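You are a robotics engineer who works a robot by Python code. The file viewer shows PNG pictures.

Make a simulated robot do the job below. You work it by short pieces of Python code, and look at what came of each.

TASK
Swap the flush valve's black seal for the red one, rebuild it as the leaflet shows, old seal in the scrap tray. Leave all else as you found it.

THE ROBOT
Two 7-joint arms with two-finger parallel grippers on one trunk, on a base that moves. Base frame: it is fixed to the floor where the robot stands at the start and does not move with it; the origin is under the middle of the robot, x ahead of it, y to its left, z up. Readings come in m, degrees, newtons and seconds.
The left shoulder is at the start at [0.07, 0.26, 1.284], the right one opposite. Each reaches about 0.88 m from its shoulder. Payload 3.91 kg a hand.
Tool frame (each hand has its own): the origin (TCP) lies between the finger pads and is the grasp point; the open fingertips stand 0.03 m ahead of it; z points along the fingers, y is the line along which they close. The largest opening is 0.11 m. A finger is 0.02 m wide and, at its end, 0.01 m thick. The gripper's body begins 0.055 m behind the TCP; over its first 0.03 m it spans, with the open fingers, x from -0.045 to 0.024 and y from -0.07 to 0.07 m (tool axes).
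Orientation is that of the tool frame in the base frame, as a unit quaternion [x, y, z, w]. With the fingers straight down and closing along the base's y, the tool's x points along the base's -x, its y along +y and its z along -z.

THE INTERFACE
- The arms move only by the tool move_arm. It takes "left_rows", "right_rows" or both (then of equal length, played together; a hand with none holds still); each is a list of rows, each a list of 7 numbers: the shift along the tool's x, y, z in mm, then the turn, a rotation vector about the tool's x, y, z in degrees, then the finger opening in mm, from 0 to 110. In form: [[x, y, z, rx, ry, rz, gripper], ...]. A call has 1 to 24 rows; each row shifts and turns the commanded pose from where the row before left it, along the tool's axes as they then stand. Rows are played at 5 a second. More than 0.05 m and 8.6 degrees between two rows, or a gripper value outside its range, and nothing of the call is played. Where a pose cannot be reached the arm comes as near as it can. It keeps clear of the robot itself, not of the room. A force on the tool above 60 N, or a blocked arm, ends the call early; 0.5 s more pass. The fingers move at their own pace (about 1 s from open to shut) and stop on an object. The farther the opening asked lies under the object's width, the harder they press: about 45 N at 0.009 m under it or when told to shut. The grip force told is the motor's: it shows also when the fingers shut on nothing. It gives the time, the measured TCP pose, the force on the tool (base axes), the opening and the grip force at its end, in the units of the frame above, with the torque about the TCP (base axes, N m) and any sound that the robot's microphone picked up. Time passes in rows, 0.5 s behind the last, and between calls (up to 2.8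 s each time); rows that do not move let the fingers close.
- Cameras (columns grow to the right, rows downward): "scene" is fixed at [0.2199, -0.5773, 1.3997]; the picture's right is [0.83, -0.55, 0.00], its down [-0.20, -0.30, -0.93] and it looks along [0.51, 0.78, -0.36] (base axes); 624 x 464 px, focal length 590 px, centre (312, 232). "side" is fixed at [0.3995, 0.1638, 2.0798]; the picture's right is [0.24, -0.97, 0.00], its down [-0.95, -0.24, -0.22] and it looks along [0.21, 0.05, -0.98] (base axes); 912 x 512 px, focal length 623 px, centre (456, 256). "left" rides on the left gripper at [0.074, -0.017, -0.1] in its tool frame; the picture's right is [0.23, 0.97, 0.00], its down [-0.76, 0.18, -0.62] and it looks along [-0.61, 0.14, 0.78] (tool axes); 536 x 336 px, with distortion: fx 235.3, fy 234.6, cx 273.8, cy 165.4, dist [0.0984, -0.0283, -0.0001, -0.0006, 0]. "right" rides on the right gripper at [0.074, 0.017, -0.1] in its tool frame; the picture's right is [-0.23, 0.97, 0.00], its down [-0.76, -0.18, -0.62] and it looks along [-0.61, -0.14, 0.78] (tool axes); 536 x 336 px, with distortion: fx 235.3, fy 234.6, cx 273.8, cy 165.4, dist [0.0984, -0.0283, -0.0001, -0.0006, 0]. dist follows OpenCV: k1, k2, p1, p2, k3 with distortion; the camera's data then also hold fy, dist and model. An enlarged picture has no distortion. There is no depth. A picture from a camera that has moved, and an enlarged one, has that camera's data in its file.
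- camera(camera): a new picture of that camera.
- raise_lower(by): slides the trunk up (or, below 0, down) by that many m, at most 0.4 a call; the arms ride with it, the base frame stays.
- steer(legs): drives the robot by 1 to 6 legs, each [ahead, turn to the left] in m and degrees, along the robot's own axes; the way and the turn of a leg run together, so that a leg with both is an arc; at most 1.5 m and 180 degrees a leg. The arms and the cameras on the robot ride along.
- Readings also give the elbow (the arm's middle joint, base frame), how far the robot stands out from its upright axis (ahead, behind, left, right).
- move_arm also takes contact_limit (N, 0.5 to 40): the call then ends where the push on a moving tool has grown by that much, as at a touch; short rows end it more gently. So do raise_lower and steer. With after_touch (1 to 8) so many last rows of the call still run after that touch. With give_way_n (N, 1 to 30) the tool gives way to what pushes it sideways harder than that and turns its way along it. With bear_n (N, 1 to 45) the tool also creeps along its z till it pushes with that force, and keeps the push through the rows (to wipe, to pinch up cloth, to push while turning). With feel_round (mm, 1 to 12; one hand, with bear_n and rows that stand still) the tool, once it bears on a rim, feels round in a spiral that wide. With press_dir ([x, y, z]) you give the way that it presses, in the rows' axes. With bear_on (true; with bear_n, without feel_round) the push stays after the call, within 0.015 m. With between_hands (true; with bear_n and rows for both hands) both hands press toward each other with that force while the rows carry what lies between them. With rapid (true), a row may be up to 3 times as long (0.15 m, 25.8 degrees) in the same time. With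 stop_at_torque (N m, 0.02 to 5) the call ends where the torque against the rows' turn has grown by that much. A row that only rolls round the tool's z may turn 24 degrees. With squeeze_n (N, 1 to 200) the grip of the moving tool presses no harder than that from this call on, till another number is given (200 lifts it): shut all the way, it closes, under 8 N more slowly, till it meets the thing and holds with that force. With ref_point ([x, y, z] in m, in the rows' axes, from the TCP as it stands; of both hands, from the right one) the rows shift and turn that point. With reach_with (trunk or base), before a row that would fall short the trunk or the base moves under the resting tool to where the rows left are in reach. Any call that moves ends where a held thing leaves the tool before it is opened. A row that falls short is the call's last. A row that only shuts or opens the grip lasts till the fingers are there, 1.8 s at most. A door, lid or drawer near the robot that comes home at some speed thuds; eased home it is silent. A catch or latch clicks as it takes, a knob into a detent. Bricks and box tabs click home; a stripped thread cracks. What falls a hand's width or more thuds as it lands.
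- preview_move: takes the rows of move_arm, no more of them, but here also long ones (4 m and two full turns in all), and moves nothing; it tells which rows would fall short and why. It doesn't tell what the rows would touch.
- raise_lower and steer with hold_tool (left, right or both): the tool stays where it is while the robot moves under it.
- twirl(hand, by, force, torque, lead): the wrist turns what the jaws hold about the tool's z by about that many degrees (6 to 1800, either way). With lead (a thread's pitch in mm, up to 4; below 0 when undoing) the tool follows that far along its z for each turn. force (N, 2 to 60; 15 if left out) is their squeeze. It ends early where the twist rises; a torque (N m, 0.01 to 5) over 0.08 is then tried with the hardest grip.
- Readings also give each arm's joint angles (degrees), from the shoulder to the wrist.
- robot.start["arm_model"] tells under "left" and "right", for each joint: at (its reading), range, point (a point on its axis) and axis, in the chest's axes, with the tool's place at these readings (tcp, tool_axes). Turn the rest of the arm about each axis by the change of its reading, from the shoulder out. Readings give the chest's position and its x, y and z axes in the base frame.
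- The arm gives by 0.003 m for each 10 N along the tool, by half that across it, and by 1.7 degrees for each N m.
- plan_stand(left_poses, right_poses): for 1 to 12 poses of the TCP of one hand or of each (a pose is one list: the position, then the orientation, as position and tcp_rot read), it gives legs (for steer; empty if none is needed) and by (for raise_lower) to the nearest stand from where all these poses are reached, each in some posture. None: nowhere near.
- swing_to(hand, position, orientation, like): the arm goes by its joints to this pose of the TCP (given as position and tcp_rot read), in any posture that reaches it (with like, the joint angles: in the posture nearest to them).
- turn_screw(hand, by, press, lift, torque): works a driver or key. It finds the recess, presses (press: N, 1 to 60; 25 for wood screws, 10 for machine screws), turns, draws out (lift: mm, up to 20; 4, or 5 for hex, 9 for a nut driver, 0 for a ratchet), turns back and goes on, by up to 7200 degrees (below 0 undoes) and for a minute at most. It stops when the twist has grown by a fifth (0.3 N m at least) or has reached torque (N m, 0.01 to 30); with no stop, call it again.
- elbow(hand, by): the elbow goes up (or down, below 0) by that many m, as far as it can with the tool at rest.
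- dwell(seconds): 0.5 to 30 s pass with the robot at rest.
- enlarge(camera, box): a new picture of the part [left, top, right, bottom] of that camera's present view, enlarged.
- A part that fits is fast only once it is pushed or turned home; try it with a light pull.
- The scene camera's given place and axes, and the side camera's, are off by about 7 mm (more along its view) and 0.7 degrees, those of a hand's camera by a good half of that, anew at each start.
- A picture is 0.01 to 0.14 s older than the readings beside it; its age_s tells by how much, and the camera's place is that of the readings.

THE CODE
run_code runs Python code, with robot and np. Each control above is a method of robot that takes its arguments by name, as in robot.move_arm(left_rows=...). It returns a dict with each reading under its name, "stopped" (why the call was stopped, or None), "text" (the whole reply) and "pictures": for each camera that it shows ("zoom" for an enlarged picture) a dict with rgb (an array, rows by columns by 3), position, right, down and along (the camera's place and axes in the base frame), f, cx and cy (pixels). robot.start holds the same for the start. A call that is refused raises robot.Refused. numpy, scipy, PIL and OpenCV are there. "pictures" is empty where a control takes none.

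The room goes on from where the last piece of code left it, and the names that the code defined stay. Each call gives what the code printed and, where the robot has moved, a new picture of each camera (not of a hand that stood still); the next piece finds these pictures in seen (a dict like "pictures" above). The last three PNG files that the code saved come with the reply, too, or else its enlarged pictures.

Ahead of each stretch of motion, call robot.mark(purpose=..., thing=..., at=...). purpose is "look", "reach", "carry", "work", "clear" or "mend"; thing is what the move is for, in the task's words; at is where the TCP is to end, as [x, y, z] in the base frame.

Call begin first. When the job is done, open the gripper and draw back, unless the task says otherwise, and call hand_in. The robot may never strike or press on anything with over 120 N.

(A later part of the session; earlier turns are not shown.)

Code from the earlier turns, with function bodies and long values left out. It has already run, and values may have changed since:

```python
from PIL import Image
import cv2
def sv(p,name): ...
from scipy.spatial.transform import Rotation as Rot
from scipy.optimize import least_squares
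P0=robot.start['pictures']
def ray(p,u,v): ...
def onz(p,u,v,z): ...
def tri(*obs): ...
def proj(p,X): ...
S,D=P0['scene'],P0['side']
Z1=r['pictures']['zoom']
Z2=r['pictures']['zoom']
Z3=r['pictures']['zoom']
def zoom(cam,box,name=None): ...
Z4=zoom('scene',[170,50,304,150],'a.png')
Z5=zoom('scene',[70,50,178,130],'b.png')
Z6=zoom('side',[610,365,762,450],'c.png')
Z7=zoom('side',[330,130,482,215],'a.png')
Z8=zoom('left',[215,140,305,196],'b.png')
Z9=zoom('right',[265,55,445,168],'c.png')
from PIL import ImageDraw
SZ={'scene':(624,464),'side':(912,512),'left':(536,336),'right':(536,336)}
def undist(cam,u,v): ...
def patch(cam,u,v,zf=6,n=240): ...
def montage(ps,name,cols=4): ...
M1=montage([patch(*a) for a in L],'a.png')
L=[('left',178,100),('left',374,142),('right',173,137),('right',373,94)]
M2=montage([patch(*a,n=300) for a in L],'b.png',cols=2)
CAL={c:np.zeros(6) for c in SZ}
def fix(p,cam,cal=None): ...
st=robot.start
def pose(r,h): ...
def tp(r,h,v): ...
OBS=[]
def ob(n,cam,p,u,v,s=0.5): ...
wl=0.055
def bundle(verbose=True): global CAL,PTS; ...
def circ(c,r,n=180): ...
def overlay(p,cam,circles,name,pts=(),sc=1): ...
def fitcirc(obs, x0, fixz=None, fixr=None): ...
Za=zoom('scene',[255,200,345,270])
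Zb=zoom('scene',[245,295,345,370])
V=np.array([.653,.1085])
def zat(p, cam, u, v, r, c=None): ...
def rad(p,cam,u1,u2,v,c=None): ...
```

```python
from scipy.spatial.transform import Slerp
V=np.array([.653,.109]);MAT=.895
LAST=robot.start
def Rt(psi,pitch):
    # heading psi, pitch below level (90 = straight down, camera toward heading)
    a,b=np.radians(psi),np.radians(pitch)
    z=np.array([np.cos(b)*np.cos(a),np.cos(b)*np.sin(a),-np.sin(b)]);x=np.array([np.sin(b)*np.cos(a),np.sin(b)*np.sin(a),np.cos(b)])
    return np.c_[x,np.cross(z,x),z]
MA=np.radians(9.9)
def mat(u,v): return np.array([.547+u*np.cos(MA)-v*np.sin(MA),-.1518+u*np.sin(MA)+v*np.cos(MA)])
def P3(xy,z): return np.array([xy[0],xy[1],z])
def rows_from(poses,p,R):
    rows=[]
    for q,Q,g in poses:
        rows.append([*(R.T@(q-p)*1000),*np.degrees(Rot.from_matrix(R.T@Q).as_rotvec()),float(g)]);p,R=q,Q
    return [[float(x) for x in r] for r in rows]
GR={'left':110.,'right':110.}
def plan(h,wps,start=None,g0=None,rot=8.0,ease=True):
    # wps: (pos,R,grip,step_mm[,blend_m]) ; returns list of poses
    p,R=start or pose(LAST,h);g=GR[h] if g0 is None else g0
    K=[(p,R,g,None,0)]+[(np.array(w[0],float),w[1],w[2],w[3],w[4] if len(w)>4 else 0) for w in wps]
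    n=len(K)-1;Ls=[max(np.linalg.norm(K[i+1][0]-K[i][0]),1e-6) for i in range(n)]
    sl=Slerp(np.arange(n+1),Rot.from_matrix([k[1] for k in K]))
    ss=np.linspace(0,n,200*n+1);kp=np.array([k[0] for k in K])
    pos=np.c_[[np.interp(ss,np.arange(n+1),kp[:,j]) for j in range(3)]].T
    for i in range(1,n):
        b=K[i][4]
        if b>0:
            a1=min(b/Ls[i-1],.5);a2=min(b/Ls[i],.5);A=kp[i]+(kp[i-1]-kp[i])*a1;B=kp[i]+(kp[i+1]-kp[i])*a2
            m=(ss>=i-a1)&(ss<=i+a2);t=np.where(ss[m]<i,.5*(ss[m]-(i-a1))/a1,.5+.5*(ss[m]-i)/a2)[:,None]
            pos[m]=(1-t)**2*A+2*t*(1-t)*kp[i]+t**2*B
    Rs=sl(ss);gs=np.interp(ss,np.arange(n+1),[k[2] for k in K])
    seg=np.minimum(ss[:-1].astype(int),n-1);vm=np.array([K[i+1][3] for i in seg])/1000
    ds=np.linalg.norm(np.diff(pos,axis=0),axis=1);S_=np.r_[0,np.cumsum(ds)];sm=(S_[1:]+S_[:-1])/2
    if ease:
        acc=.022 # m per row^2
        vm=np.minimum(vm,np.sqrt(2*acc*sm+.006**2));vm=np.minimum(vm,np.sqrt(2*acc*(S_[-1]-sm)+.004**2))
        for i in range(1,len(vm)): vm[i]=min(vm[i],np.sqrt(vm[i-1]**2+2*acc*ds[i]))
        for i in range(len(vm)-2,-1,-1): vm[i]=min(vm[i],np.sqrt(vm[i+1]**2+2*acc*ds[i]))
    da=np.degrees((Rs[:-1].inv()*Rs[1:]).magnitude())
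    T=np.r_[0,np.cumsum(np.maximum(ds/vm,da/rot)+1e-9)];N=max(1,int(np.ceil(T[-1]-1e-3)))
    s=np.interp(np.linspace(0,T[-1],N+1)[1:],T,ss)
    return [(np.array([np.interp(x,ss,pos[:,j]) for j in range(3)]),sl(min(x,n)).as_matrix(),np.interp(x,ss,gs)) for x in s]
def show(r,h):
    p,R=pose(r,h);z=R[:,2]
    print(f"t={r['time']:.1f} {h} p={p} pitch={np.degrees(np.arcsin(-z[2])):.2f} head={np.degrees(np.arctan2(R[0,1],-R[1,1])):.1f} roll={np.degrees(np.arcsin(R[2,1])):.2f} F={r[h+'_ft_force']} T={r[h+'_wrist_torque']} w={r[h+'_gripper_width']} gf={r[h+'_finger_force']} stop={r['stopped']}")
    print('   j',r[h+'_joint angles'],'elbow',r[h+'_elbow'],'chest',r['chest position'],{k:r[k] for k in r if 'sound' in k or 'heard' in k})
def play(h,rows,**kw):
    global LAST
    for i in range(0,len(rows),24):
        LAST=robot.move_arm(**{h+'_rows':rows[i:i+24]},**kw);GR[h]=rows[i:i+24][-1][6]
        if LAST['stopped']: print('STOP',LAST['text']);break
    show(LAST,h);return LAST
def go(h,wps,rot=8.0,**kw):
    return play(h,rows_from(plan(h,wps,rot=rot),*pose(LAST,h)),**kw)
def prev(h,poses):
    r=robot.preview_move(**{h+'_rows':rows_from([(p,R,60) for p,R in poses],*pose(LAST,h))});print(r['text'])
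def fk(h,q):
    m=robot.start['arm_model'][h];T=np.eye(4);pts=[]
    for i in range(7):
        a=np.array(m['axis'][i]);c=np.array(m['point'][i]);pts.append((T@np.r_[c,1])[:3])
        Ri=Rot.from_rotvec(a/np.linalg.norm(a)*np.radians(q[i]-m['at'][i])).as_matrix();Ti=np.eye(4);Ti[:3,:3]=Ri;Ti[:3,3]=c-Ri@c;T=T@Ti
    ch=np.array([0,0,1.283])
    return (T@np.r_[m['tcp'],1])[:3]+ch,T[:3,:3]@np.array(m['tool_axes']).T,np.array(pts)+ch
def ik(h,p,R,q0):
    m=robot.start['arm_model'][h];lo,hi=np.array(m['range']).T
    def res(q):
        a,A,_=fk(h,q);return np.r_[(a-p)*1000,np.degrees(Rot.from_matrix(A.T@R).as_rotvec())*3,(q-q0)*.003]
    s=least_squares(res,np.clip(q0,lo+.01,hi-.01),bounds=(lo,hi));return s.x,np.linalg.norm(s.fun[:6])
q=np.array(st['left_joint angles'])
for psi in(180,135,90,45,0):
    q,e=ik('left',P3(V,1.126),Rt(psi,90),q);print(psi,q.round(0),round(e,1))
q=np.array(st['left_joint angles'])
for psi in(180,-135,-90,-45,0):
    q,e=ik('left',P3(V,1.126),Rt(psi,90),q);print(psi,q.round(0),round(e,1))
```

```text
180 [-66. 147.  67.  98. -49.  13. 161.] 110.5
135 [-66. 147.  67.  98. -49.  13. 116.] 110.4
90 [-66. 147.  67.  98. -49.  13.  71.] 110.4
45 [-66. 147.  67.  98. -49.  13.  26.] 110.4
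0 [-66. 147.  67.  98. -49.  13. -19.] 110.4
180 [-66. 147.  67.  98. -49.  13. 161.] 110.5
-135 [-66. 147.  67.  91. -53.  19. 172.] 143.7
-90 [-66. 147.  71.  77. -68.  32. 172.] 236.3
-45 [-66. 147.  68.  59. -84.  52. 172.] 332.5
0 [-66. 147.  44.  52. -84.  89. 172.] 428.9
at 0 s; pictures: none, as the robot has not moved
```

```python
prev('left',[(P3(V,1.18),Rt(180,90)),(P3(V,1.126),Rt(180,90))])
prev('left',[(P3((V+[.4857,.339])/2,1.22),Rt(90,90)),(P3(V,1.18),Rt(0,90)),(P3(V,1.126),Rt(0,90))])
prev('right',[(P3(V,1.18),Rt(180,90)),(P3(V,1.126),Rt(180,90))])
prev('left',[(P3((V+[.4857,.339])/2,1.22),Rt(90,90)),(P3(V-[.1,0],1.1),Rt(0,30)),(P3(V,0.95),Rt(0,30))])
rng=np.random.default_rng(0)
def allik(h,p,R,n=30):
    m=robot.start['arm_model'][h];lo,hi=np.array(m['range']).T;out=[]
    for i in range(n):
        q,e=ik(h,p,R,rng.uniform(lo,hi))
        if e<1: out.append((np.minimum(q-lo,hi-q).min(),q,fk(h,q)[2][3]))
    out.sort(key=lambda a:-a[0]);return out
for nm,p,R in[('top',P3(V,1.126),Rt(0,90)),('side',P3(V,.95),Rt(0,30))]:
    print(nm)
    for m,q,e in allik('left',p,R)[:8]: print(round(m),q.round(0),e)
```

```text
left hand would fall short: row 1, 2 (row 1: joint 2, 5 at its end (1 is at the shoulder); short by 0.235 m and 0.0 degrees; another posture of the arm reaches the last pose; with reach_with the robot looks for a place from which the rows are in reach)
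left hand would fall short: row 1, 2, 3 (row 1: joint 2, 5 at its end (1 is at the shoulder); short by 0.09 m and 54.0 degrees; another posture of the arm reaches the last pose; with reach_with the robot looks for a place from which the rows are in reach)
right hand would fall short: row 1, 2 (row 1: the arm would meet the robot's body; short by 0.106 m and 0.0 degrees; no clear posture reaches the last pose from here; it does with the base 0.2 m ahead and 0.0 to the left and the trunk moved by 0.15; it does with the tool turned by [11.0, -11.0, 0.0] degrees about the base axes; with reach_with the robot looks for a place from which the rows are in reach)
left hand would fall short: row 1, 2, 3 (row 1: joint 2, 5 at its end (1 is at the shoulder); short by 0.09 m and 54.0 degrees; another posture of the arm reaches the last pose; with reach_with the robot looks for a place from which the rows are in reach)
top
13 [ 115.   -3. -134.   57.  -64.   45.  -30.] [0.421  0.2174 1.4211]
4 [ 118.   -4. -143.   62.  -50.   49.  -20.] [0.4128 0.2135 1.4393]
0 [ 120.   -5. -147.   64.  -44.   51.  -15.] [0.4089 0.2103 1.4465]
0 [ 120.   -5. -147.   64.  -44.   51.  -15.] [0.4089 0.2103 1.4465]
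0 [117. -23. 147.  57.  64.  45.  59.] [0.3978 0.1276 1.4213]
0 [ 108.   -3. -117.   45.  -84.   32.  -45.] [0.4325 0.2145 1.386 ]
0 [ 108.   -3. -117.   45.  -84.   32.  -45.] [0.4325 0.2145 1.386 ]
0 [ 108.   -3. -117.   45.  -84.   32.  -45.] [0.4325 0.2145 1.386 ]
side
44 [ 66.  25. -95.  97. -11. -71. -75.] [0.3931 0.3908 1.133 ]
39 [  77.   21. -108.   96.  -29.  -69.  -46.] [0.4223 0.3672 1.1915]
23 [  88.   13. -124.   95.  -39.  -64.  -19.] [0.4439 0.3179 1.2531]
16 [  91.    9. -131.   95.  -40.  -61.  -11.] [0.4477 0.2959 1.2725]
1 [  98.   -2. -146.   95.  -40.  -56.    8.] [0.4474 0.2326 1.3121]
1 [  98.   -2. -146.   95.  -40.  -55.    8.] [0.4472 0.2306 1.313 ]
0 [ 17. -23.  -8.  96.  33. -47. 144.] [0.1991 0.1082 0.96  ]
0 [ 22.  -2. -34.  95.  41. -56. 172.] [0.2376 0.2317 0.9437]
at 0 s; pictures: scene, side
```

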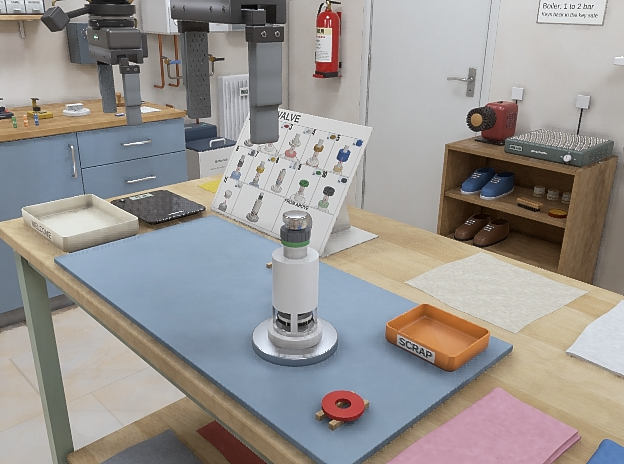

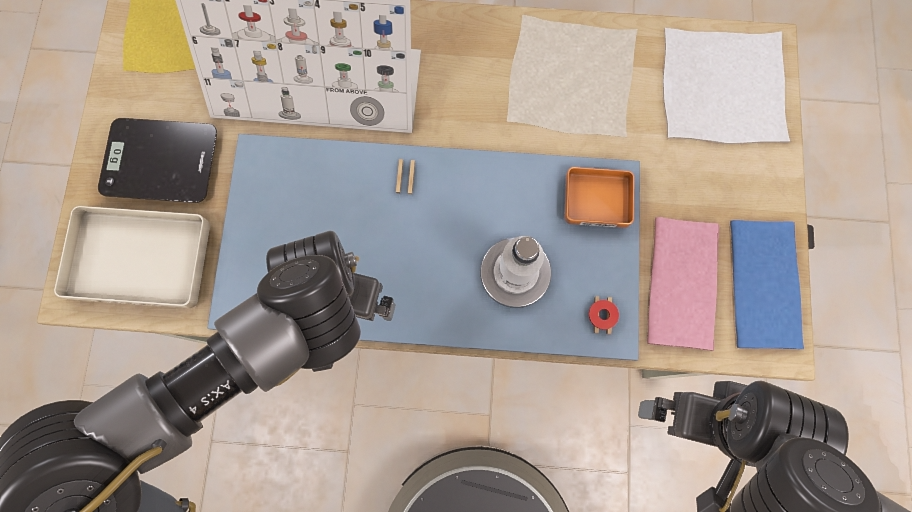

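```python
def ikm(h,p,R,q0):
    m=robot.start['arm_model'][h];lo,hi=np.array(m['range']).T
    def res(q):
        a,A,_=fk(h,q);mg=np.minimum(q-lo,hi-q)
        return np.r_[(a-p)*1000,np.degrees(Rot.from_matrix(A.T@R).as_rotvec())*3,np.maximum(0,45-mg)**2*.0005]
    s=least_squares(res,np.clip(q0,lo+.01,hi-.01),bounds=(lo,hi),max_nfev=60);q=s.x
    return q,np.linalg.norm(s.fun[:6]),np.minimum(q-lo,hi-q).min()
qt=np.array([115,-3,-134,57,-64,45,-30.]);qs=np.array([77,21,-108,96,-29,-69,-46.])
keys=[('topV',P3(V,1.11),Rt(0,90),qt),('topV+',P3(V,1.17),Rt(0,90),qt),('matA',P3(mat(.06,.68),.926),Rt(0,90),qt),('matB',P3(mat(.2,.68),.926),Rt(0,90),qt),('matC',P3(mat(.18,.37),.926),Rt(0,90),qt),
 ('sideV',P3(V-[.02,0],.96),Rt(0,30),qs),('sideV+',P3(V-[.02,0],1.23),Rt(0,30),qs),('sideP',P3(mat(.18,.36),.92),Rt(0,30),qs),('sideQ',P3(mat(.18,.57),.92),Rt(0,30),qs)]
for dx,dz in[(0,0),(0,.07),(.06,0),(.06,.06),(.1,.06),(.1,0)]:
    out=[]
    for nm,p,R,q0 in keys:
        q,e,mg=ikm('left',p-[dx,0,dz],R,q0);out.append(f"{nm}:{mg:.0f}"+('' if e<1 else f'(X{e:.0f})'))
    print(dx,dz,' '.join(out))
for a in [dict(left_poses=[[*P3(V,1.11),*Rot.from_matrix(Rt(0,90)).as_quat()],[*P3(V,1.17),*Rot.from_matrix(Rt(0,90)).as_quat()],[*P3(mat(.2,.68),.926),*Rot.from_matrix(Rt(0,90)).as_quat()],[*P3(V,.96),*Rot.from_matrix(Rt(0,30)).as_quat()],[*P3(V,1.23),*Rot.from_matrix(Rt(0,30)).as_quat()]])]:
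    print(robot.plan_stand(**{k:[[float(x) for x in p] for p in v] for k,v in a.items()})['text'])
```

```text
0 0 topV:16 topV+:11 matA:20 matB:9 matC:21 sideV:42 sideV+:22 sideP:43 sideQ:41
0 0.07 topV:19 topV+:16 matA:26 matB:0(X1) matC:23 sideV:42 sideV+:20 sideP:29 sideQ:42
0.06 0 topV:21 topV+:20 matA:18 matB:20 matC:23 sideV:30 sideV+:19 sideP:36 sideQ:37
0.06 0.06 topV:22 topV+:21 matA:25 matB:24 matC:25 sideV:28 sideV+:16 sideP:41 sideQ:42
0.1 0.06 topV:24 topV+:23 matA:25 matB:25 matC:25 sideV:27 sideV+:10 sideP:32 sideQ:37
0.1 0 topV:23 topV+:22 matA:17 matB:20 matC:23 sideV:24 sideV+:11 sideP:26 sideQ:31
legs: [[0.15, 0.0]]
by: 0.0
at 0 s; pictures: scene, side
```

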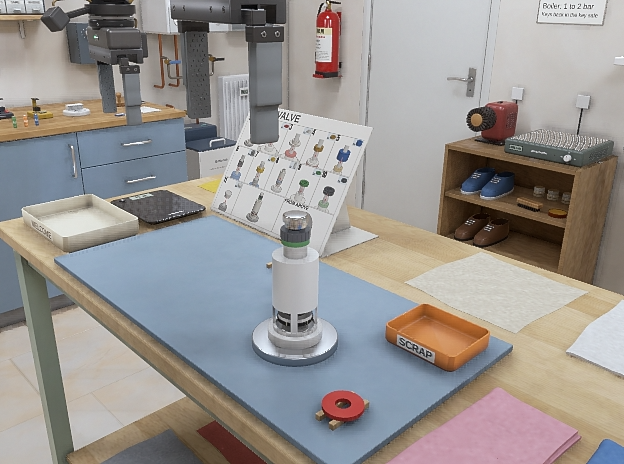

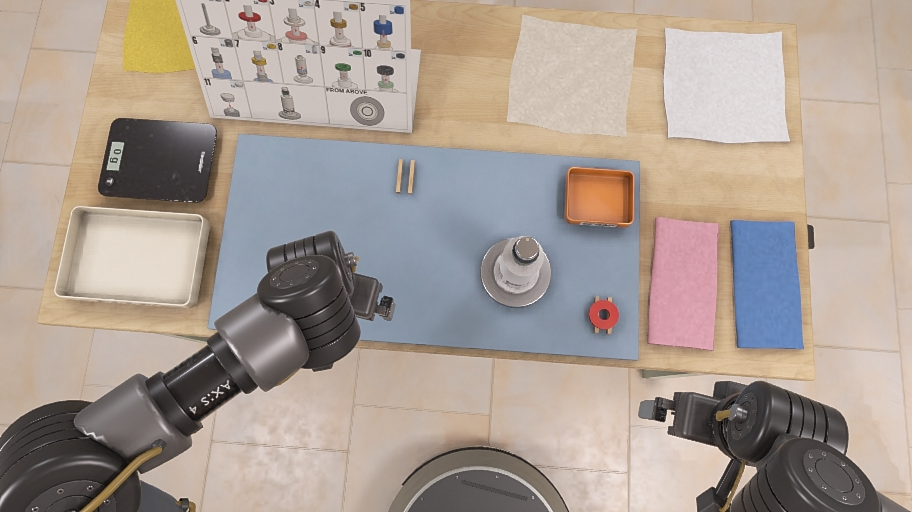

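```python
def quat(R): return [float(x) for x in Rot.from_matrix(R).as_quat()]
def fl(a): return [float(x) for x in a]
robot.mark(purpose='reach',thing='flush valve button',at=fl(P3(V,1.21)))
LAST=robot.steer(legs=[[0.09,0]]);print(LAST['text'])
off=np.array(LAST['chest position'])-[0,0,1.283]
q,e,mg=ikm('left',P3(V,1.21)-off,Rt(0,90),qt);print(q.round(0),e,mg)
if not LAST['stopped']:
    try:
        LAST=robot.swing_to(hand='left',position=fl(P3(V,1.21)),orientation=quat(Rt(0,90)),like=fl(q));print(LAST['text'])
    except robot.Refused as ex: print('refused',ex)
```

```text
time: 1.8
left_position: [0.5787, 0.339, 1.2558]
left_tcp_rot: [0.001, 1.0, 0.0, 0.0]
left_ft_force: [0.1, -0.4, 0.4]
left_wrist_torque: [0.01, -0.02, 0.03]
left_gripper_width: 0.1104
left_finger_force: 0.1
left_joint angles: [-31.2, 146.7, 39.0, 105.1, -67.2, 41.5, 148.4]
left_elbow: [0.3533, 0.4511, 1.5499]
right_position: [0.5321, -0.1237, 1.3269]
right_tcp_rot: [0.001, 1.0, 0.0, -0.001]
right_ft_force: [0.5, -0.9, -0.3]
right_wrist_torque: [0.0, -0.06, 0.03]
right_gripper_width: 0.1097
right_finger_force: 0.0
right_joint angles: [140.0, 16.6, -102.4, 101.7, -83.7, 47.3, 172.4]
right_elbow: [0.4058, -0.3406, 1.5639]
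trunk travel left (down, up): [-0.794, 0.146]
robot x, y, heading: [0.0865, -0.0003, 0.1]
stands out: [0.539, 0.284, 0.534, 0.402]
chest position: [0.0906, -0.0002, 1.2832]
chest axes: [[1.0, -0.0016, 0.0005], [0.0016, 1.0, -0.0002], [-0.0005, 0.0002, 1.0]]
[ 131.    6. -127.   85.  -62.   43.  -13.] 0.003625529958331531 20.309026149276264
refused it found no way there; nothing moved
at 2 s; pictures: scene, right, left, side
```

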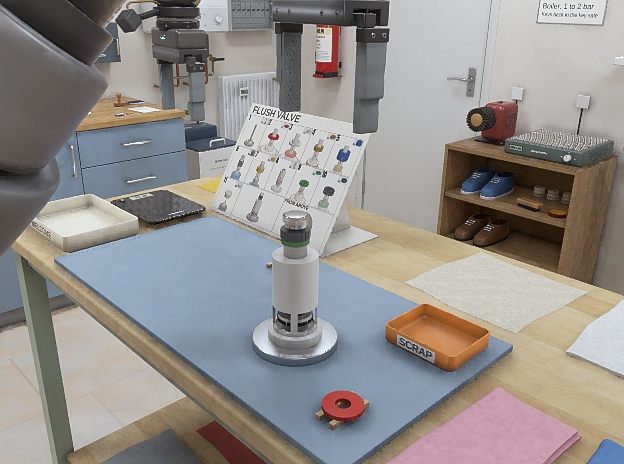

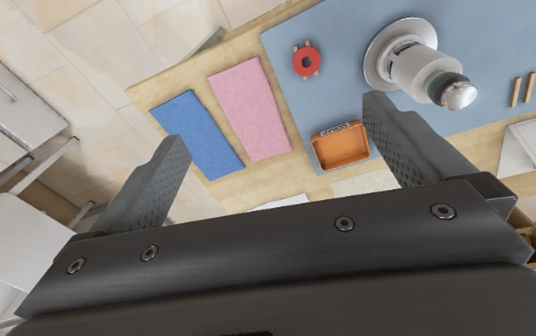

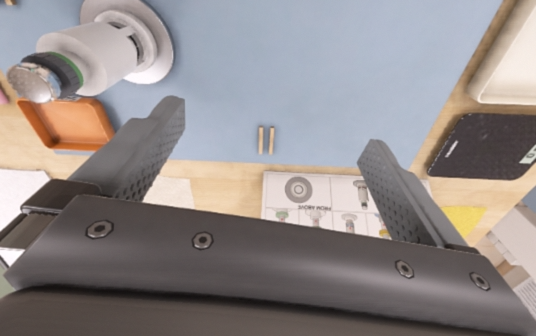

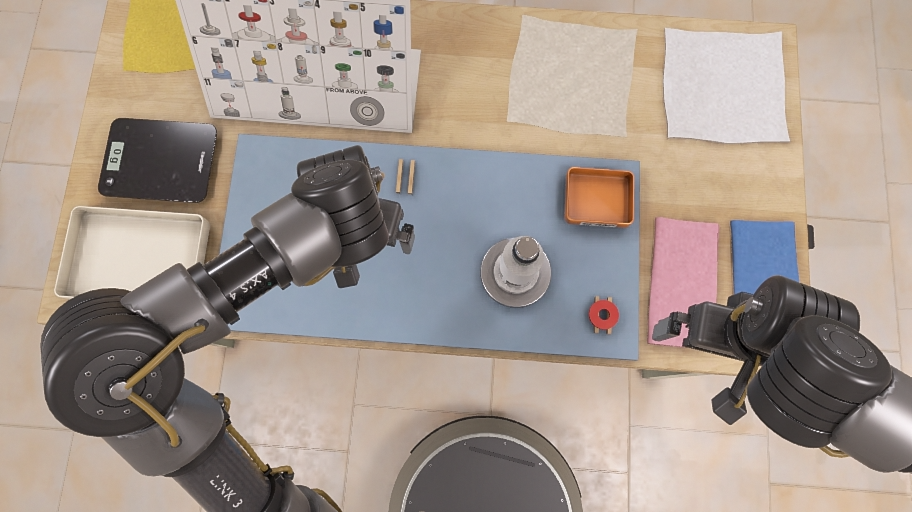

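```python
for h in('left','right'):
    p,R=pose(LAST,h);c=seen[h];print(h,R.T@(c['position']-p), R.T@(P0[h]['position']-pose(st,h)[0]))
q0=np.array(LAST['left_joint angles'])
def dev(qa,qb,h='left'):
    P=np.array([fk(h,qa+(qb-qa)*t)[0] for t in np.linspace(0,1,21)])+off
    a,b=P[0],P[-1];t=np.clip((P-a)@(b-a)/((b-a)@(b-a)+1e-9),0,1);d=np.linalg.norm(P-a-t[:,None]*(b-a),axis=1)
    return d.max(),min(a[2],b[2])-P[:,2].min(),P
for psi in(0,90,180,-90):
    sols=allik('left',P3(V,1.21)-off,Rt(psi,90),25)
    for m,q,e in sols[:25:3]:
        d,s,P=dev(q0,q);print(psi,round(m),q.round(0),round(d,2),round(s,2),P[10])
```

```text
left [ 0.0747 -0.0163 -0.1011] [ 0.0741 -0.0165 -0.0997]
right [ 0.0737  0.0154 -0.1007] [ 0.0745  0.0149 -0.1027]
0 14 [ 134.    4. -133.   87.  -53.   45.   -9.] 0.23 0.12 [0.5692 0.398  1.0921]
0 2 [ 122.    9. -110.   80.  -82.   34.  -22.] 0.25 0.13 [0.5499 0.4567 1.0864]
90 18 [ 132.    5. -129.   86.  -58.   44.   78.] 0.23 0.12 [0.5655 0.408  1.0911]
90 0 [ 121.    9. -108.   80.  -84.   32.   67.] 0.25 0.13 [0.5484 0.4616 1.086 ]
180 10 [ 126.    8. -118.   83.  -73.   38.  162.] 0.24 0.13 [0.5553 0.4385 1.088 ]
180 0 [ 121.    9. -108.   80.  -84.   32.  157.] 0.25 0.13 [0.5484 0.4616 1.0859]
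-90 19 [ 131.    6. -128.   85.  -60.   43. -103.] 0.23 0.12 [0.5644 0.4118 1.0907]
-90 0 [ 139.   -1. -147.   90.  -32.   50.  -89.] 0.22 0.12 [0.5833 0.3584 1.0947]
-90 0 [ 121.    9. -108.   80.  -84.   32. -113.] 0.25 0.13 [0.5486 0.4617 1.086 ]
at 2 s; pictures: none, as the robot has not moved
```

```python
for y in(.109,.18,.22,.26,.30):
  for z in(1.21,1.17,1.14):
    for x in(.653,):
        q,e,mg=ikm('left',np.array([x,y,z])-off,Rt(0,90),qt);d,s,P=dev(q0,q);print(x,y,z,q.round(0),round(mg),round(d,3),round(s,3))
q,e,mg=ikm('left',np.array([.653,.22,1.15])-off,Rt(0,90),qt);print(dev(q0,q)[2])
```

```text
0.653 0.109 1.21 [ 131.    6. -127.   85.  -62.   43.  -13.] 20 0.236 0.123
0.653 0.109 1.17 [ 126.    7. -125.   88.  -61.   37.  -11.] 22 0.239 0.101
0.653 0.109 1.14 [ 123.    8. -125.   89.  -61.   33.  -10.] 22 0.244 0.088
0.653 0.18 1.21 [ 132.   14. -129.   89.  -64.   40.  -20.] 18 0.242 0.125
0.653 0.18 1.17 [ 127.   16. -127.   92.  -63.   35.  -18.] 20 0.246 0.104
0.653 0.18 1.14 [ 124.   17. -126.   93.  -63.   31.  -17.] 21 0.251 0.089
0.653 0.22 1.21 [ 132.   19. -130.   91.  -66.   39.  -24.] 17 0.247 0.129
0.653 0.22 1.17 [ 128.   20. -128.   93.  -65.   34.  -22.] 19 0.252 0.107
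0.653 0.22 1.14 [ 124.   21. -127.   94.  -64.   30.  -21.] 20 0.257 0.092
0.653 0.26 1.21 [ 133.   23. -131.   91.  -68.   38.  -29.] 16 0.255 0.133
0.653 0.26 1.17 [ 128.   25. -130.   93.  -67.   33.  -27.] 17 0.26 0.11
0.653 0.26 1.14 [ 125.   26. -129.   94.  -66.   29.  -26.] 18 0.264 0.096
0.653 0.3 1.21 [ 133.   27. -133.   90.  -70.   38.  -35.] 14 0.265 0.139
0.653 0.3 1.17 [ 129.   29. -131.   92.  -68.   32.  -32.] 16 0.268 0.116
0.653 0.3 1.14 [ 125.   30. -130.   94.  -67.   28.  -31.] 17 0.272 0.1
[[0.5768 0.3392 1.2558]
 [0.5648 0.4033 1.2733]
 [0.5454 0.4593 1.2785]
 [0.5234 0.5048 1.2709]
 [0.5033 0.5377 1.2514]
 [0.4888 0.557  1.2228]
 [0.482  0.5621 1.1889]
 [0.4838 0.5536 1.1535]
 [0.4933 0.5326 1.1205]
 [0.5087 0.5011 1.0929]
 [0.5275 0.4615 1.0724]
 [0.5468 0.4167 1.0595]
 [0.5645 0.3699 1.0538]
 [0.5792 0.3243 1.0536]
 [0.5905 0.2828 1.0575]
 [0.5991 0.248  1.0641]
 [0.6066 0.222  1.0726]
 [0.6147 0.2061 1.0836]
 [0.6249 0.2008 1.0984]
 [0.6379 0.2058 1.1195]
 [0.653  0.22   1.15  ]]
at 2 s; pictures: none, as the robot has not moved
```

```python
def try_swing(p,R,like):
    global LAST
    try:
        kw={} if like is None else dict(like=fl(like))
        LAST=robot.swing_to(hand='left',position=fl(p),orientation=quat(R),**kw);print(LAST['text']);return True
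    except robot.Refused as ex:
        print('refused',p,ex);return False
done=False
for z in(1.21,):
    for psi in(0,45,90,135,180,-45):
        q,e,mg=ikm('left',P3(V,z)-off,Rt(psi,90),qt+[0,0,0,0,0,0,psi])
        if try_swing(P3(V,z),Rt(psi,90),q): done=True;break
        if try_swing(P3(V,z),Rt(psi,90),None): done=True;break
    if done:break
```

```text
refused [0.653 0.109 1.21 ] it found no way there; nothing moved
refused [0.653 0.109 1.21 ] it found no way there; nothing moved
refused [0.653 0.109 1.21 ] it found no way there; nothing moved
refused [0.653 0.109 1.21 ] it found no way there; nothing moved
refused [0.653 0.109 1.21 ] it found no way there; nothing moved
refused [0.653 0.109 1.21 ] it found no way there; nothing moved
refused [0.653 0.109 1.21 ] it found no way there; nothing moved
refused [0.653 0.109 1.21 ] it found no way there; nothing moved
refused [0.653 0.109 1.21 ] it found no way there; nothing moved
refused [0.653 0.109 1.21 ] it found no way there; nothing moved
refused [0.653 0.109 1.21 ] it found no way there; nothing moved
refused [0.653 0.109 1.21 ] it found no way there; nothing moved
at 2 s; pictures: scene, side
```

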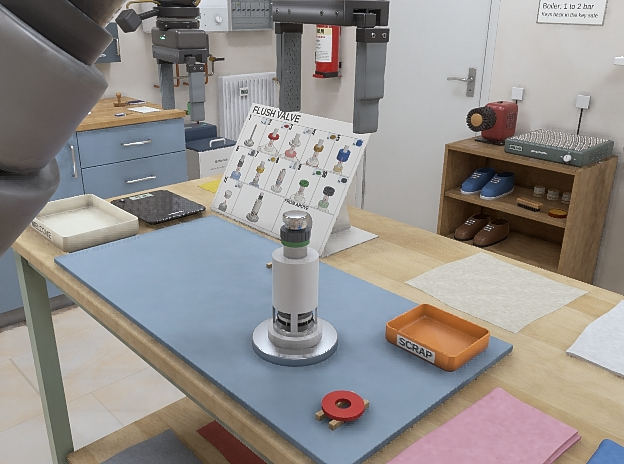

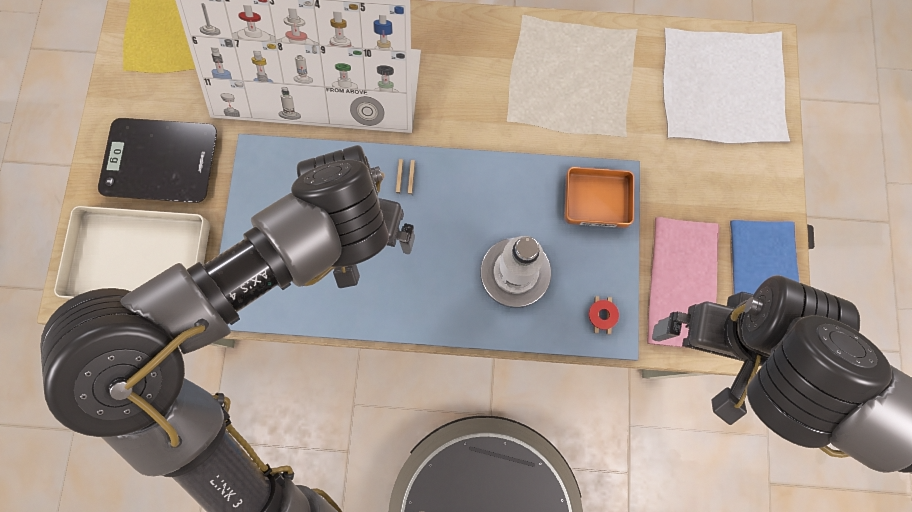

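```python
qg,e,mg=ikm('left',P3(V,1.20)-off,Rt(0,90),qt)
m_=robot.start['arm_model']['left'];lo,hi=np.array(m_['range']).T
def legs(qm):
    a=dev(q0,qm);b=dev(qm,qg);return a,b
def cost(qm):
    a,b=legs(qm)
    L=np.linalg.norm(np.diff(a[2],axis=0),axis=1).sum()+np.linalg.norm(np.diff(b[2],axis=0),axis=1).sum()
    pen=sum(max(0,x[0]-.15)*30+max(0,x[1]-.02)*30 for x in(a,b))
    pen+=max(0,1.17-min(a[2][:,2].min(),b[2][:,2].min()))*20
    jl=(np.abs(qm-q0).max()+np.abs(qg-qm).max())*.002
    tilt=np.arccos(-fk('left',qm)[1][2,2])*.15
    return L+pen+jl+tilt+np.maximum(0,10-np.minimum(qm-lo,hi-qm)).sum()*.05
from scipy.optimize import minimize
x0=(q0+qg)/2
s=minimize(cost,x0,method='Nelder-Mead',options=dict(maxfev=500,initial_simplex=np.vstack([x0,x0+np.eye(7)*15])))
qm=s.x;a,b=legs(qm);print(qm.round(0),s.fun,a[:2],b[:2]);print(np.vstack([a[2][::3],b[2][::3]]));pm,Rm,pts=fk('left',qm);print(pm+off,Rm,pts+off)
```

```text
[ 63. 102. -31. 132. -45.  36.  54.] 1.196267237494765 (np.float64(0.09563121361837096), np.float64(0.0)) (np.float64(0.04717127954161904), np.float64(0.019999513443879957))
[[0.5768 0.3392 1.2558]
 [0.549  0.3971 1.2929]
 [0.5159 0.4374 1.3102]
 [0.4874 0.4576 1.311 ]
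 [0.4693 0.4567 1.3028]
 [0.4617 0.4361 1.2944]
 [0.4601 0.399  1.2925]
 [0.4589 0.3675 1.2962]
 [0.5058 0.3314 1.2729]
 [0.5458 0.2714 1.2505]
 [0.5722 0.202  1.2285]
 [0.5877 0.1419 1.2051]
 [0.6031 0.1062 1.185 ]
 [0.6291 0.1001 1.1823]]
[0.4589 0.3675 1.2962] [[ 0.388   0.7962  0.4643]
 [ 0.7123  0.0606 -0.6992]
 [-0.5849  0.602  -0.5436]] [[0.1604 0.1875 1.2833]
 [0.1604 0.2598 1.2833]
 [0.1397 0.3709 1.2936]
 [0.1171 0.6335 1.3347]
 [0.3016 0.5225 1.427 ]
 [0.3706 0.5003 1.3995]
 [0.3961 0.4618 1.3696]]
at 2 s; pictures: none, as the robot has not moved
```

```python
robot.mark(purpose='reach',thing='flush valve button',at=fl(P3(V,1.20)))
if try_swing(pm+off,Rm,qm):
    try_swing(P3(V,1.20),Rt(0,90),qg)
```

```text
time: 5.5
left_position: [0.4584, 0.368, 1.2959]
left_tcp_rot: [0.684, 0.55, -0.042, 0.476]
left_ft_force: [-0.8, -0.3, 0.4]
left_wrist_torque: [-0.04, 0.01, 0.05]
left_gripper_width: 0.1104
left_finger_force: 0.0
left_joint angles: [63.0, 102.7, -31.3, 133.0, -44.0, 35.9, 53.8]
left_elbow: [0.117, 0.6302, 1.3403]
right_position: [0.532, -0.1235, 1.3265]
right_tcp_rot: [0.001, 1.0, 0.0, 0.0]
right_ft_force: [0.5, 0.6, 0.3]
right_wrist_torque: [-0.01, -0.02, 0.0]
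right_gripper_width: 0.1097
right_finger_force: 0.1
right_joint angles: [139.8, 16.7, -102.3, 102.0, -83.6, 47.1, 172.6]
right_elbow: [0.4058, -0.3406, 1.5639]
trunk travel left (down, up): [-0.794, 0.146]
robot x, y, heading: [0.0862, -0.0003, 0.1]
stands out: [0.488, 0.284, 0.71, 0.402]
chest position: [0.0928, 0.0002, 1.2838]
chest axes: [[1.0, -0.0015, 0.0], [0.0015, 1.0, -0.0003], [0.0, 0.0003, 1.0]]
time: 9.1
left_position: [0.6528, 0.1079, 1.1999]
left_tcp_rot: [1.0, 0.001, -0.001, 0.002]
left_ft_force: [0.6, 0.3, -0.4]
left_wrist_torque: [0.01, -0.01, -0.01]
left_gripper_width: 0.1104
left_finger_force: 0.0
left_joint angles: [129.3, 6.6, -125.9, 86.1, -62.1, 41.1, -12.6]
left_elbow: [0.464, 0.2789, 1.5096]
right_position: [0.5319, -0.1242, 1.3267]
right_tcp_rot: [0.001, 1.0, 0.0, 0.0]
right_ft_force: [0.2, -0.2, -0.9]
right_wrist_torque: [0.0, 0.0, -0.04]
right_gripper_width: 0.1097
right_finger_force: 0.1
right_joint angles: [140.0, 16.6, -102.5, 101.8, -83.6, 47.3, 172.5]
right_elbow: [0.4058, -0.3406, 1.5639]
trunk travel left (down, up): [-0.794, 0.146]
robot x, y, heading: [0.0861, -0.0003, 0.1]
stands out: [0.662, 0.284, 0.353, 0.402]
chest position: [0.0909, -0.001, 1.2847]
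chest axes: [[1.0, -0.0015, 0.0], [0.0015, 1.0, 0.0003], [0.0, -0.0003, 1.0]]
at 9 s; pictures: scene, left, side
```

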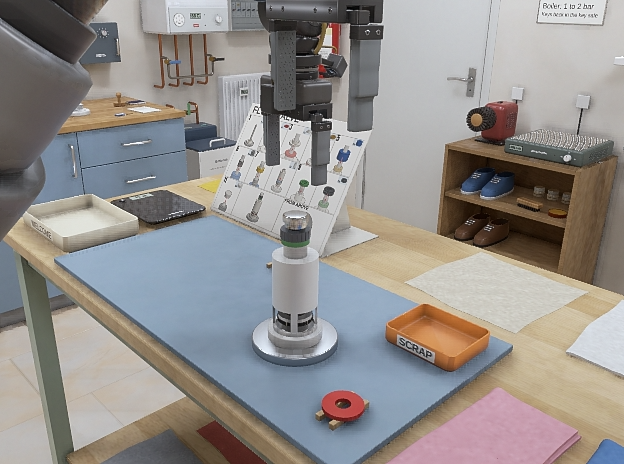

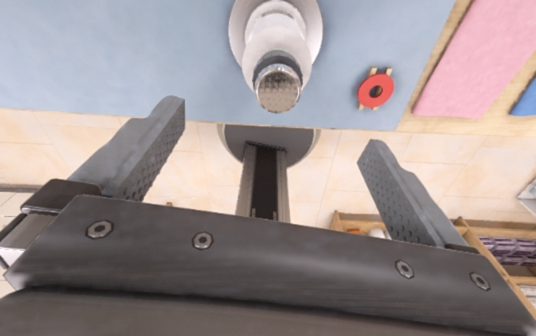

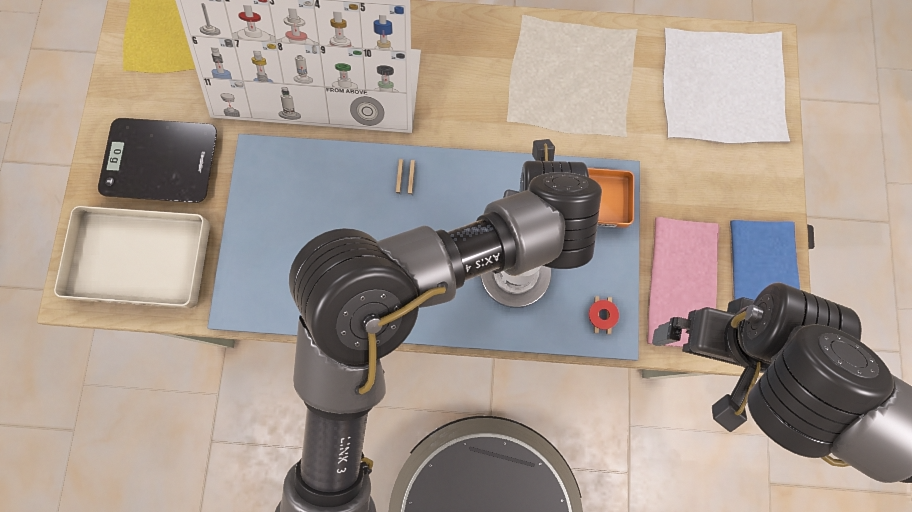

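```python
CMD={'left':(P3(V,1.20),Rt(0,90)),'right':(np.array([.532,-.1238,1.3267]),Rot.from_quat([.001,1,0,0]).as_matrix())}
MOUNT={'left':np.array([.0743,-.0167,-.1003]),'right':np.array([.0743,.0167,-.1003])}
import os
def hz(h,box,name=None,wc=1.0):
    p=zoom(h,box,name);return repose(p,h,wc)
def repose(p,h,wc=1.0):
    a,A=pose(LAST,h);c,C=CMD[h]
    q=dict(p);pc=p['position']-A@MOUNT[h]
    t=(a+pc+wc*c)/(2+wc);q['position']=t+A@MOUNT[h];q['tcp']=t;q['R']=A;return q
Y1=hz('left',[205,0,405,126],'a.png');print(Y1['tcp'],seen['left']['position']-pose(LAST,'left')[1]@MOUNT['left'])
overlay(Y1,'left',[(P3(V,1.1089),.019),(P3(V,1.046),.035),(P3(V,.908),.067),(PTS['seal'],.0278),(PTS['seal'],.0106)],'a.png',sc=2,pts=[PTS['s1n'],PTS['s2n'],PTS['s2f']])
Y2=zoom('scene',[245,150,355,232]);a,A=CMD['left']
overlay(Y2,'scene',[(P3(V,1.1089),.019)],'b.png',sc=1.5,pts=[a+A@np.array(v) for v in([.01,-.055,.03],[-.01,-.055,.03],[.01,.063,.03],[-.01,.063,.03])])
```

```text
[0.6523 0.1088 1.2002] [0.6512 0.1094 1.2007]
at 9 s; pictures: a.png, b.png
```

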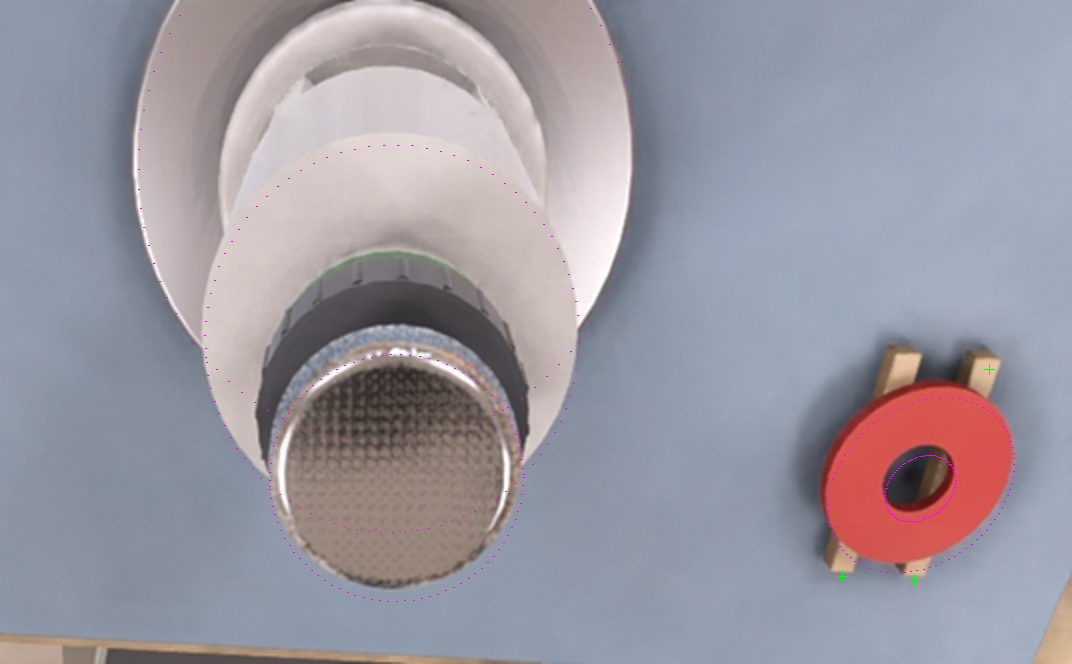

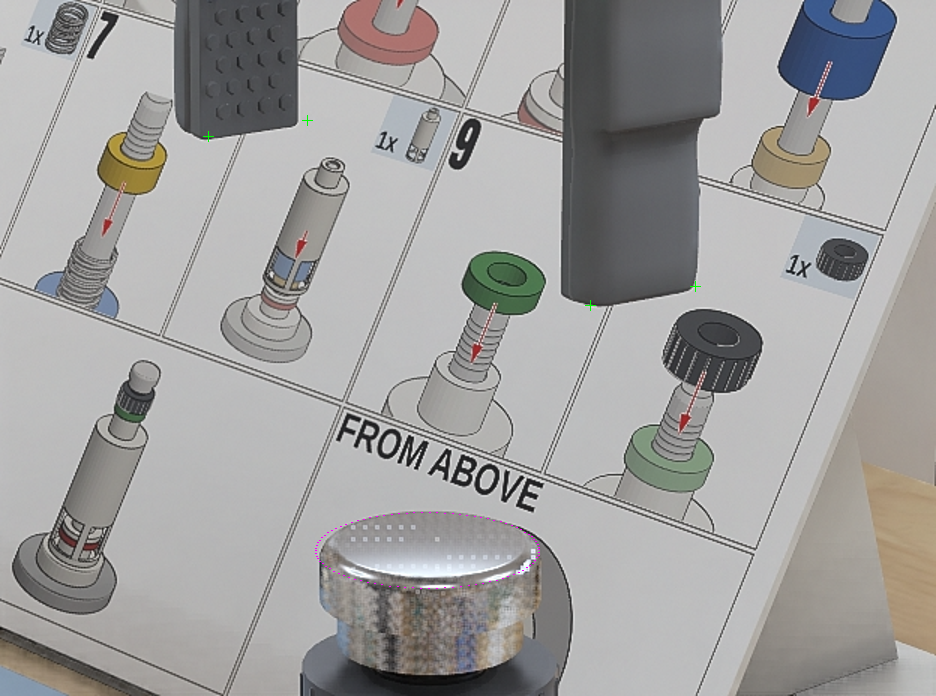

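```python
ob('seal','left',Y1,459,239.5,.5);ob('s1n','left',Y1,421.5,284,.7);ob('s2n','left',Y1,457.5,286,.7);ob('s2f','left',Y1,492,180,.7)
a,A=Y1['tcp'],Y1['R']
ob(a+A@[0,-.055,.03],'scene',Y2,250/1.5,131/1.5,.7);ob(a+A@[0,.063,.03],'scene',Y2,645/1.5,298/1.5,1.5)
OBS=[o for o in OBS if not(isinstance(o[0],str) and o[0]=='btn')]
CO=[] # circle obs: (circle name, cam, pic, uv list, sigma)
CIR={'hous':['H',1.046,.035],'base':['V',.908,.067],'nut':['V',1.0875,.022],'btn':['V',1.109,.0185]}
CEN={'V':V.copy(),'H':V.copy()}
def co(n,cam,p,uv,s=.5,sc=1): CO.append((n,cam,{k:p[k] for k in p if k!='rgb'},np.array(uv,float)/sc,s))
co('hous','scene',Za,[(125,368),(437,368),(282,426),(200,417),(365,417)]);co('hous','side',Z1,[(230,163),(392,163),(311,241),(253,218),(368,218)])
co('hous','left',Y1,[(202,335),(578,335),(390,131),(260,185),(520,185)],sc=2)
co('base','scene',Zb,[(45,255),(580,255),(312,400),(150,370),(480,368)],.7);co('base','side',Z1,[(146,222),(420,222),(285,361),(187,322),(381,322)],.7)
co('base','left',Y1,[(135,165),(633,160)],.7,sc=2)
co('nut','scene',Za,[(182,194),(381,194),(282,227)]);co('nut','side',Z1,[(267,138),(377,138),(322,192)]);co('nut','left',Y1,[(257,420),(530,420),(393,280)],sc=2)
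co('btn','scene',Za,[(197,100),(367,100),(282,129),(282,68)]);co('btn','side',Z1,[(281,130),(373,130),(327,174),(327,85)]);co('btn','left',Y1,[(273,468),(516,468),(394,346),(394,588)],sc=2)
def bundle2(verbose=True):
    global CAL,PTS,CEN,CIR
    names=sorted({o[0] for o in OBS if isinstance(o[0],str)});cams=list(SZ)
    views=sorted({(o[1],tuple(np.round(o[2]['position'],5))) for o in OBS+CO if o[1] in('left','right')})
    cn=list(CEN);ci=list(CIR)
    for n in names:
        if n not in PTS:
            oo=[(fix(o[2],o[1]),o[3],o[4]) for o in OBS if isinstance(o[0],str) and o[0]==n];PTS[n]=tri(*oo)[0]
    x0=np.concatenate([CAL[c] for c in cams]+[PTS[n] for n in names]+[np.zeros(6*len(views))]+[CEN[c] for c in cn]+[np.array(CIR[c][1:]) for c in ci])
    def unpack(x):
        i=24;cal={c:x[6*k:6*k+6] for k,c in enumerate(cams)}
        pts={n:x[i+3*k:i+3*k+3] for k,n in enumerate(names)};i+=3*len(names)
        vw={v:x[i+6*k:i+6*k+6] for k,v in enumerate(views)};i+=6*len(views)
        cen={c:x[i+2*k:i+2*k+2] for k,c in enumerate(cn)};i+=2*len(cn)
        cir={c:[CIR[c][0],*x[i+2*k:i+2*k+2]] for k,c in enumerate(ci)}
        return cal,pts,vw,cen,cir
    def res(x):
        cal,pts,vw,cen,cir=unpack(x);r=[]
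        def cam_(p,cam,own=False):
            c=cal[cam]
            if cam in('left','right') and not own: c=c+vw[(cam,tuple(np.round(p['position'],5)))]
            return fix(p,cam,{cam:c})
        for n,cam,p,u,v,s in OBS:
            q=cam_(p,cam,not isinstance(n,str));X=pts[n] if isinstance(n,str) else n
            r+=list((proj(q,X)[0]-[u,v])*((X-q['position'])@q['along'])/q['f']*1000/s)
        for n,cam,p,uv,s in CO:
            q=cam_(p,cam);c,z,rr=cir[n]
            for u,v in uv:
                X=onz(q,u,v,z);r.append((np.hypot(*(X[:2]-cen[c]))-rr)*1000/s)
        for c in cams:
            k=1 if c in('scene','side') else .55
            r+=list(cal[c][:3]/(np.array([.004,.004,.007])*k))+list(cal[c][3:]/(np.radians(.45)*k))
        for v in views: r+=list(vw[v][:3]/.0006)+list(vw[v][3:]/np.radians(.1))
        z=[pts[n][2] for n in('mFL','mFR','mNL','mNR')];r+=list((np.array(z)-np.mean(z))/.0003)
        z=[pts[n][2] for n in('r1n','r1f','r2n','r2f','s1n','s2n','s2f')];r+=list((np.array(z)-np.mean(z))/.0003)
        return np.array(r)
    sol=least_squares(res,x0,x_scale=.001,loss='soft_l1',f_scale=2,max_nfev=15)
    CAL,PTS,vw,CEN,CIR=unpack(sol.x)
    if verbose:
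        for c in cams: print(c,CAL[c][:3]*1000,np.degrees(CAL[c][3:]))
        for n in names: print(n,PTS[n])
        print(CEN,{k:np.round(v[1:],4) for k,v in CIR.items()})
        for v in views: print(v[0],vw[v][:3]*1000,np.degrees(vw[v][3:]))
        print('rms',np.sqrt(np.mean(sol.fun**2)),np.abs(sol.fun).max())
bundle2()
```

```text
scene [-1.0615 -0.605  10.0099] [-0.4576  0.6654 -0.4597]
side [ 4.5524 -3.6945 -2.0051] [-0.0794 -0.2456  0.0477]
left [-4.0167 -1.8713  3.2536] [ 0.1041  0.0199 -0.035 ]
right [ 4.4605 -1.1787  5.1326] [-0.0073  0.0562 -0.0186]
mFL [0.7999 0.7233 0.8941]
mFR [ 0.9397 -0.0834  0.8941]
mNL [0.4073 0.6553 0.894 ]
mNR [ 0.5479 -0.152   0.8941]
r1f [0.8235 0.3845 0.9032]
r1n [0.7553 0.3726 0.9032]
r2f [0.8276 0.3609 0.9033]
r2n [0.7594 0.3488 0.9032]
s1n [ 0.579  -0.0636  0.9032]
s2f [ 0.6501 -0.0757  0.9033]
s2n [ 0.5831 -0.0875  0.9032]
seal [ 0.6141 -0.0699  0.9102]
{'V': array([0.654 , 0.1092]), 'H': array([0.6543, 0.1097])} {'hous': array([1.0458, 0.0351]), 'base': array([0.9075, 0.0673]), 'nut': array([1.0872, 0.0223]), 'btn': array([1.1086, 0.0187])}
left [0.0822 0.0741 0.085 ] [ 0.0238  0.0349 -0.0363]
left [ 0.0007  0.234  -0.2259] [-0.0373 -0.0037  0.0396]
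right [-0.0637  0.0343  0.0263] [-0.0106 -0.0133 -0.0171]
rms 0.5799921690439108 2.1098804407728435
at 9 s; pictures: none, as the robot has not moved
```

```python
V=np.array([.654,.1092]);MAT=.894
def plan_c(h,wps,**k): return plan(h,wps,start=CMD[h],**k)
def playp(h,poses,**kw):
    global LAST
    rows=rows_from(poses,*CMD[h])
    for i in range(0,len(rows),24):
        LAST=robot.move_arm(**{h+'_rows':rows[i:i+24]},**kw);j=min(i+24,len(rows))-1
        GR[h]=rows[j][6];CMD[h]=poses[j][:2]
        if LAST['stopped'] or 'short' in LAST['text']:
            print('STOP',LAST['text'])
            if LAST['stopped']: CMD[h]=pose(LAST,h)
            break
    show(LAST,h);print('   cmd',CMD[h][0],'diff mm',(pose(LAST,h)[0]-CMD[h][0])*1000);return LAST
def go(h,wps,rot=8.0,then=(),**kw):
    ps=plan_c(h,wps,rot=rot) if wps else []
    p,R=ps[-1][:2] if ps else CMD[h]
    return playp(h,ps+[(p,R,g) for g in then],**kw)
RT=Rt(0,90)
robot.mark(purpose='reach',thing='flush valve button',at=fl(P3(V,1.126)))
go('left',[(P3(V,1.126),RT,52,25)],then=[0,0],squeeze_n=35);print(LAST['text'])
Y=hz('left',[205,70,365,170],'a.png');Y=zoom('scene',[245,180,355,262],'b.png')
```

```text
t=12.1 left p=[0.6542 0.108  1.1258] pitch=89.84 head=0.1 roll=0.11 F=[2.2, -1.1, 0.1] T=[-0.05, -0.06, 0.07] w=0.0361 gf=31.3 stop=None
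   j [121.5, 7.5, -125.8, 89.2, -59.1, 31.6, -9.4] elbow [0.4936, 0.2809, 1.4642] chest [0.091, -0.0005, 1.2843] {}
   cmd [0.654  0.1092 1.126 ] diff mm [ 0.2 -1.2 -0.2]
time: 12.1
left_position: [0.6542, 0.108, 1.1258]
left_tcp_rot: [1.0, 0.001, -0.001, 0.001]
left_ft_force: [2.2, -1.1, 0.1]
left_mean force: [1.3, -1.41, -0.4]
left_wrist_torque: [-0.05, -0.06, 0.07]
left_gripper_width: 0.0361
left_finger_force: 31.3
left_joint angles: [121.5, 7.5, -125.8, 89.2, -59.1, 31.6, -9.4]
left_elbow: [0.4936, 0.2809, 1.4642]
right_position: [0.5321, -0.1248, 1.3261]
right_tcp_rot: [0.001, 1.0, 0.0, 0.0]
right_ft_force: [-0.3, -0.1, 0.7]
right_mean force: [0.14, -0.08, 0.11]
right_wrist_torque: [0.0, -0.01, 0.01]
right_gripper_width: 0.1097
right_finger_force: 0.0
right_joint angles: [140.0, 16.6, -102.5, 101.8, -83.5, 47.3, 172.5]
right_elbow: [0.4037, -0.3391, 1.5644]
left joints allow a turn about the tool's z of: [170.0, -190.0]
trunk travel left (down, up): [-0.794, 0.146]
robot x, y, heading: [0.0862, -0.0003, 0.1]
stands out: [0.664, 0.284, 0.358, 0.403]
chest position: [0.091, -0.0005, 1.2843]
chest axes: [[1.0, -0.0016, -0.0006], [0.0016, 1.0, 0.0004], [0.0006, -0.0004, 1.0]]
at 12 s; pictures: scene, left, side, a.png, b.png
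```

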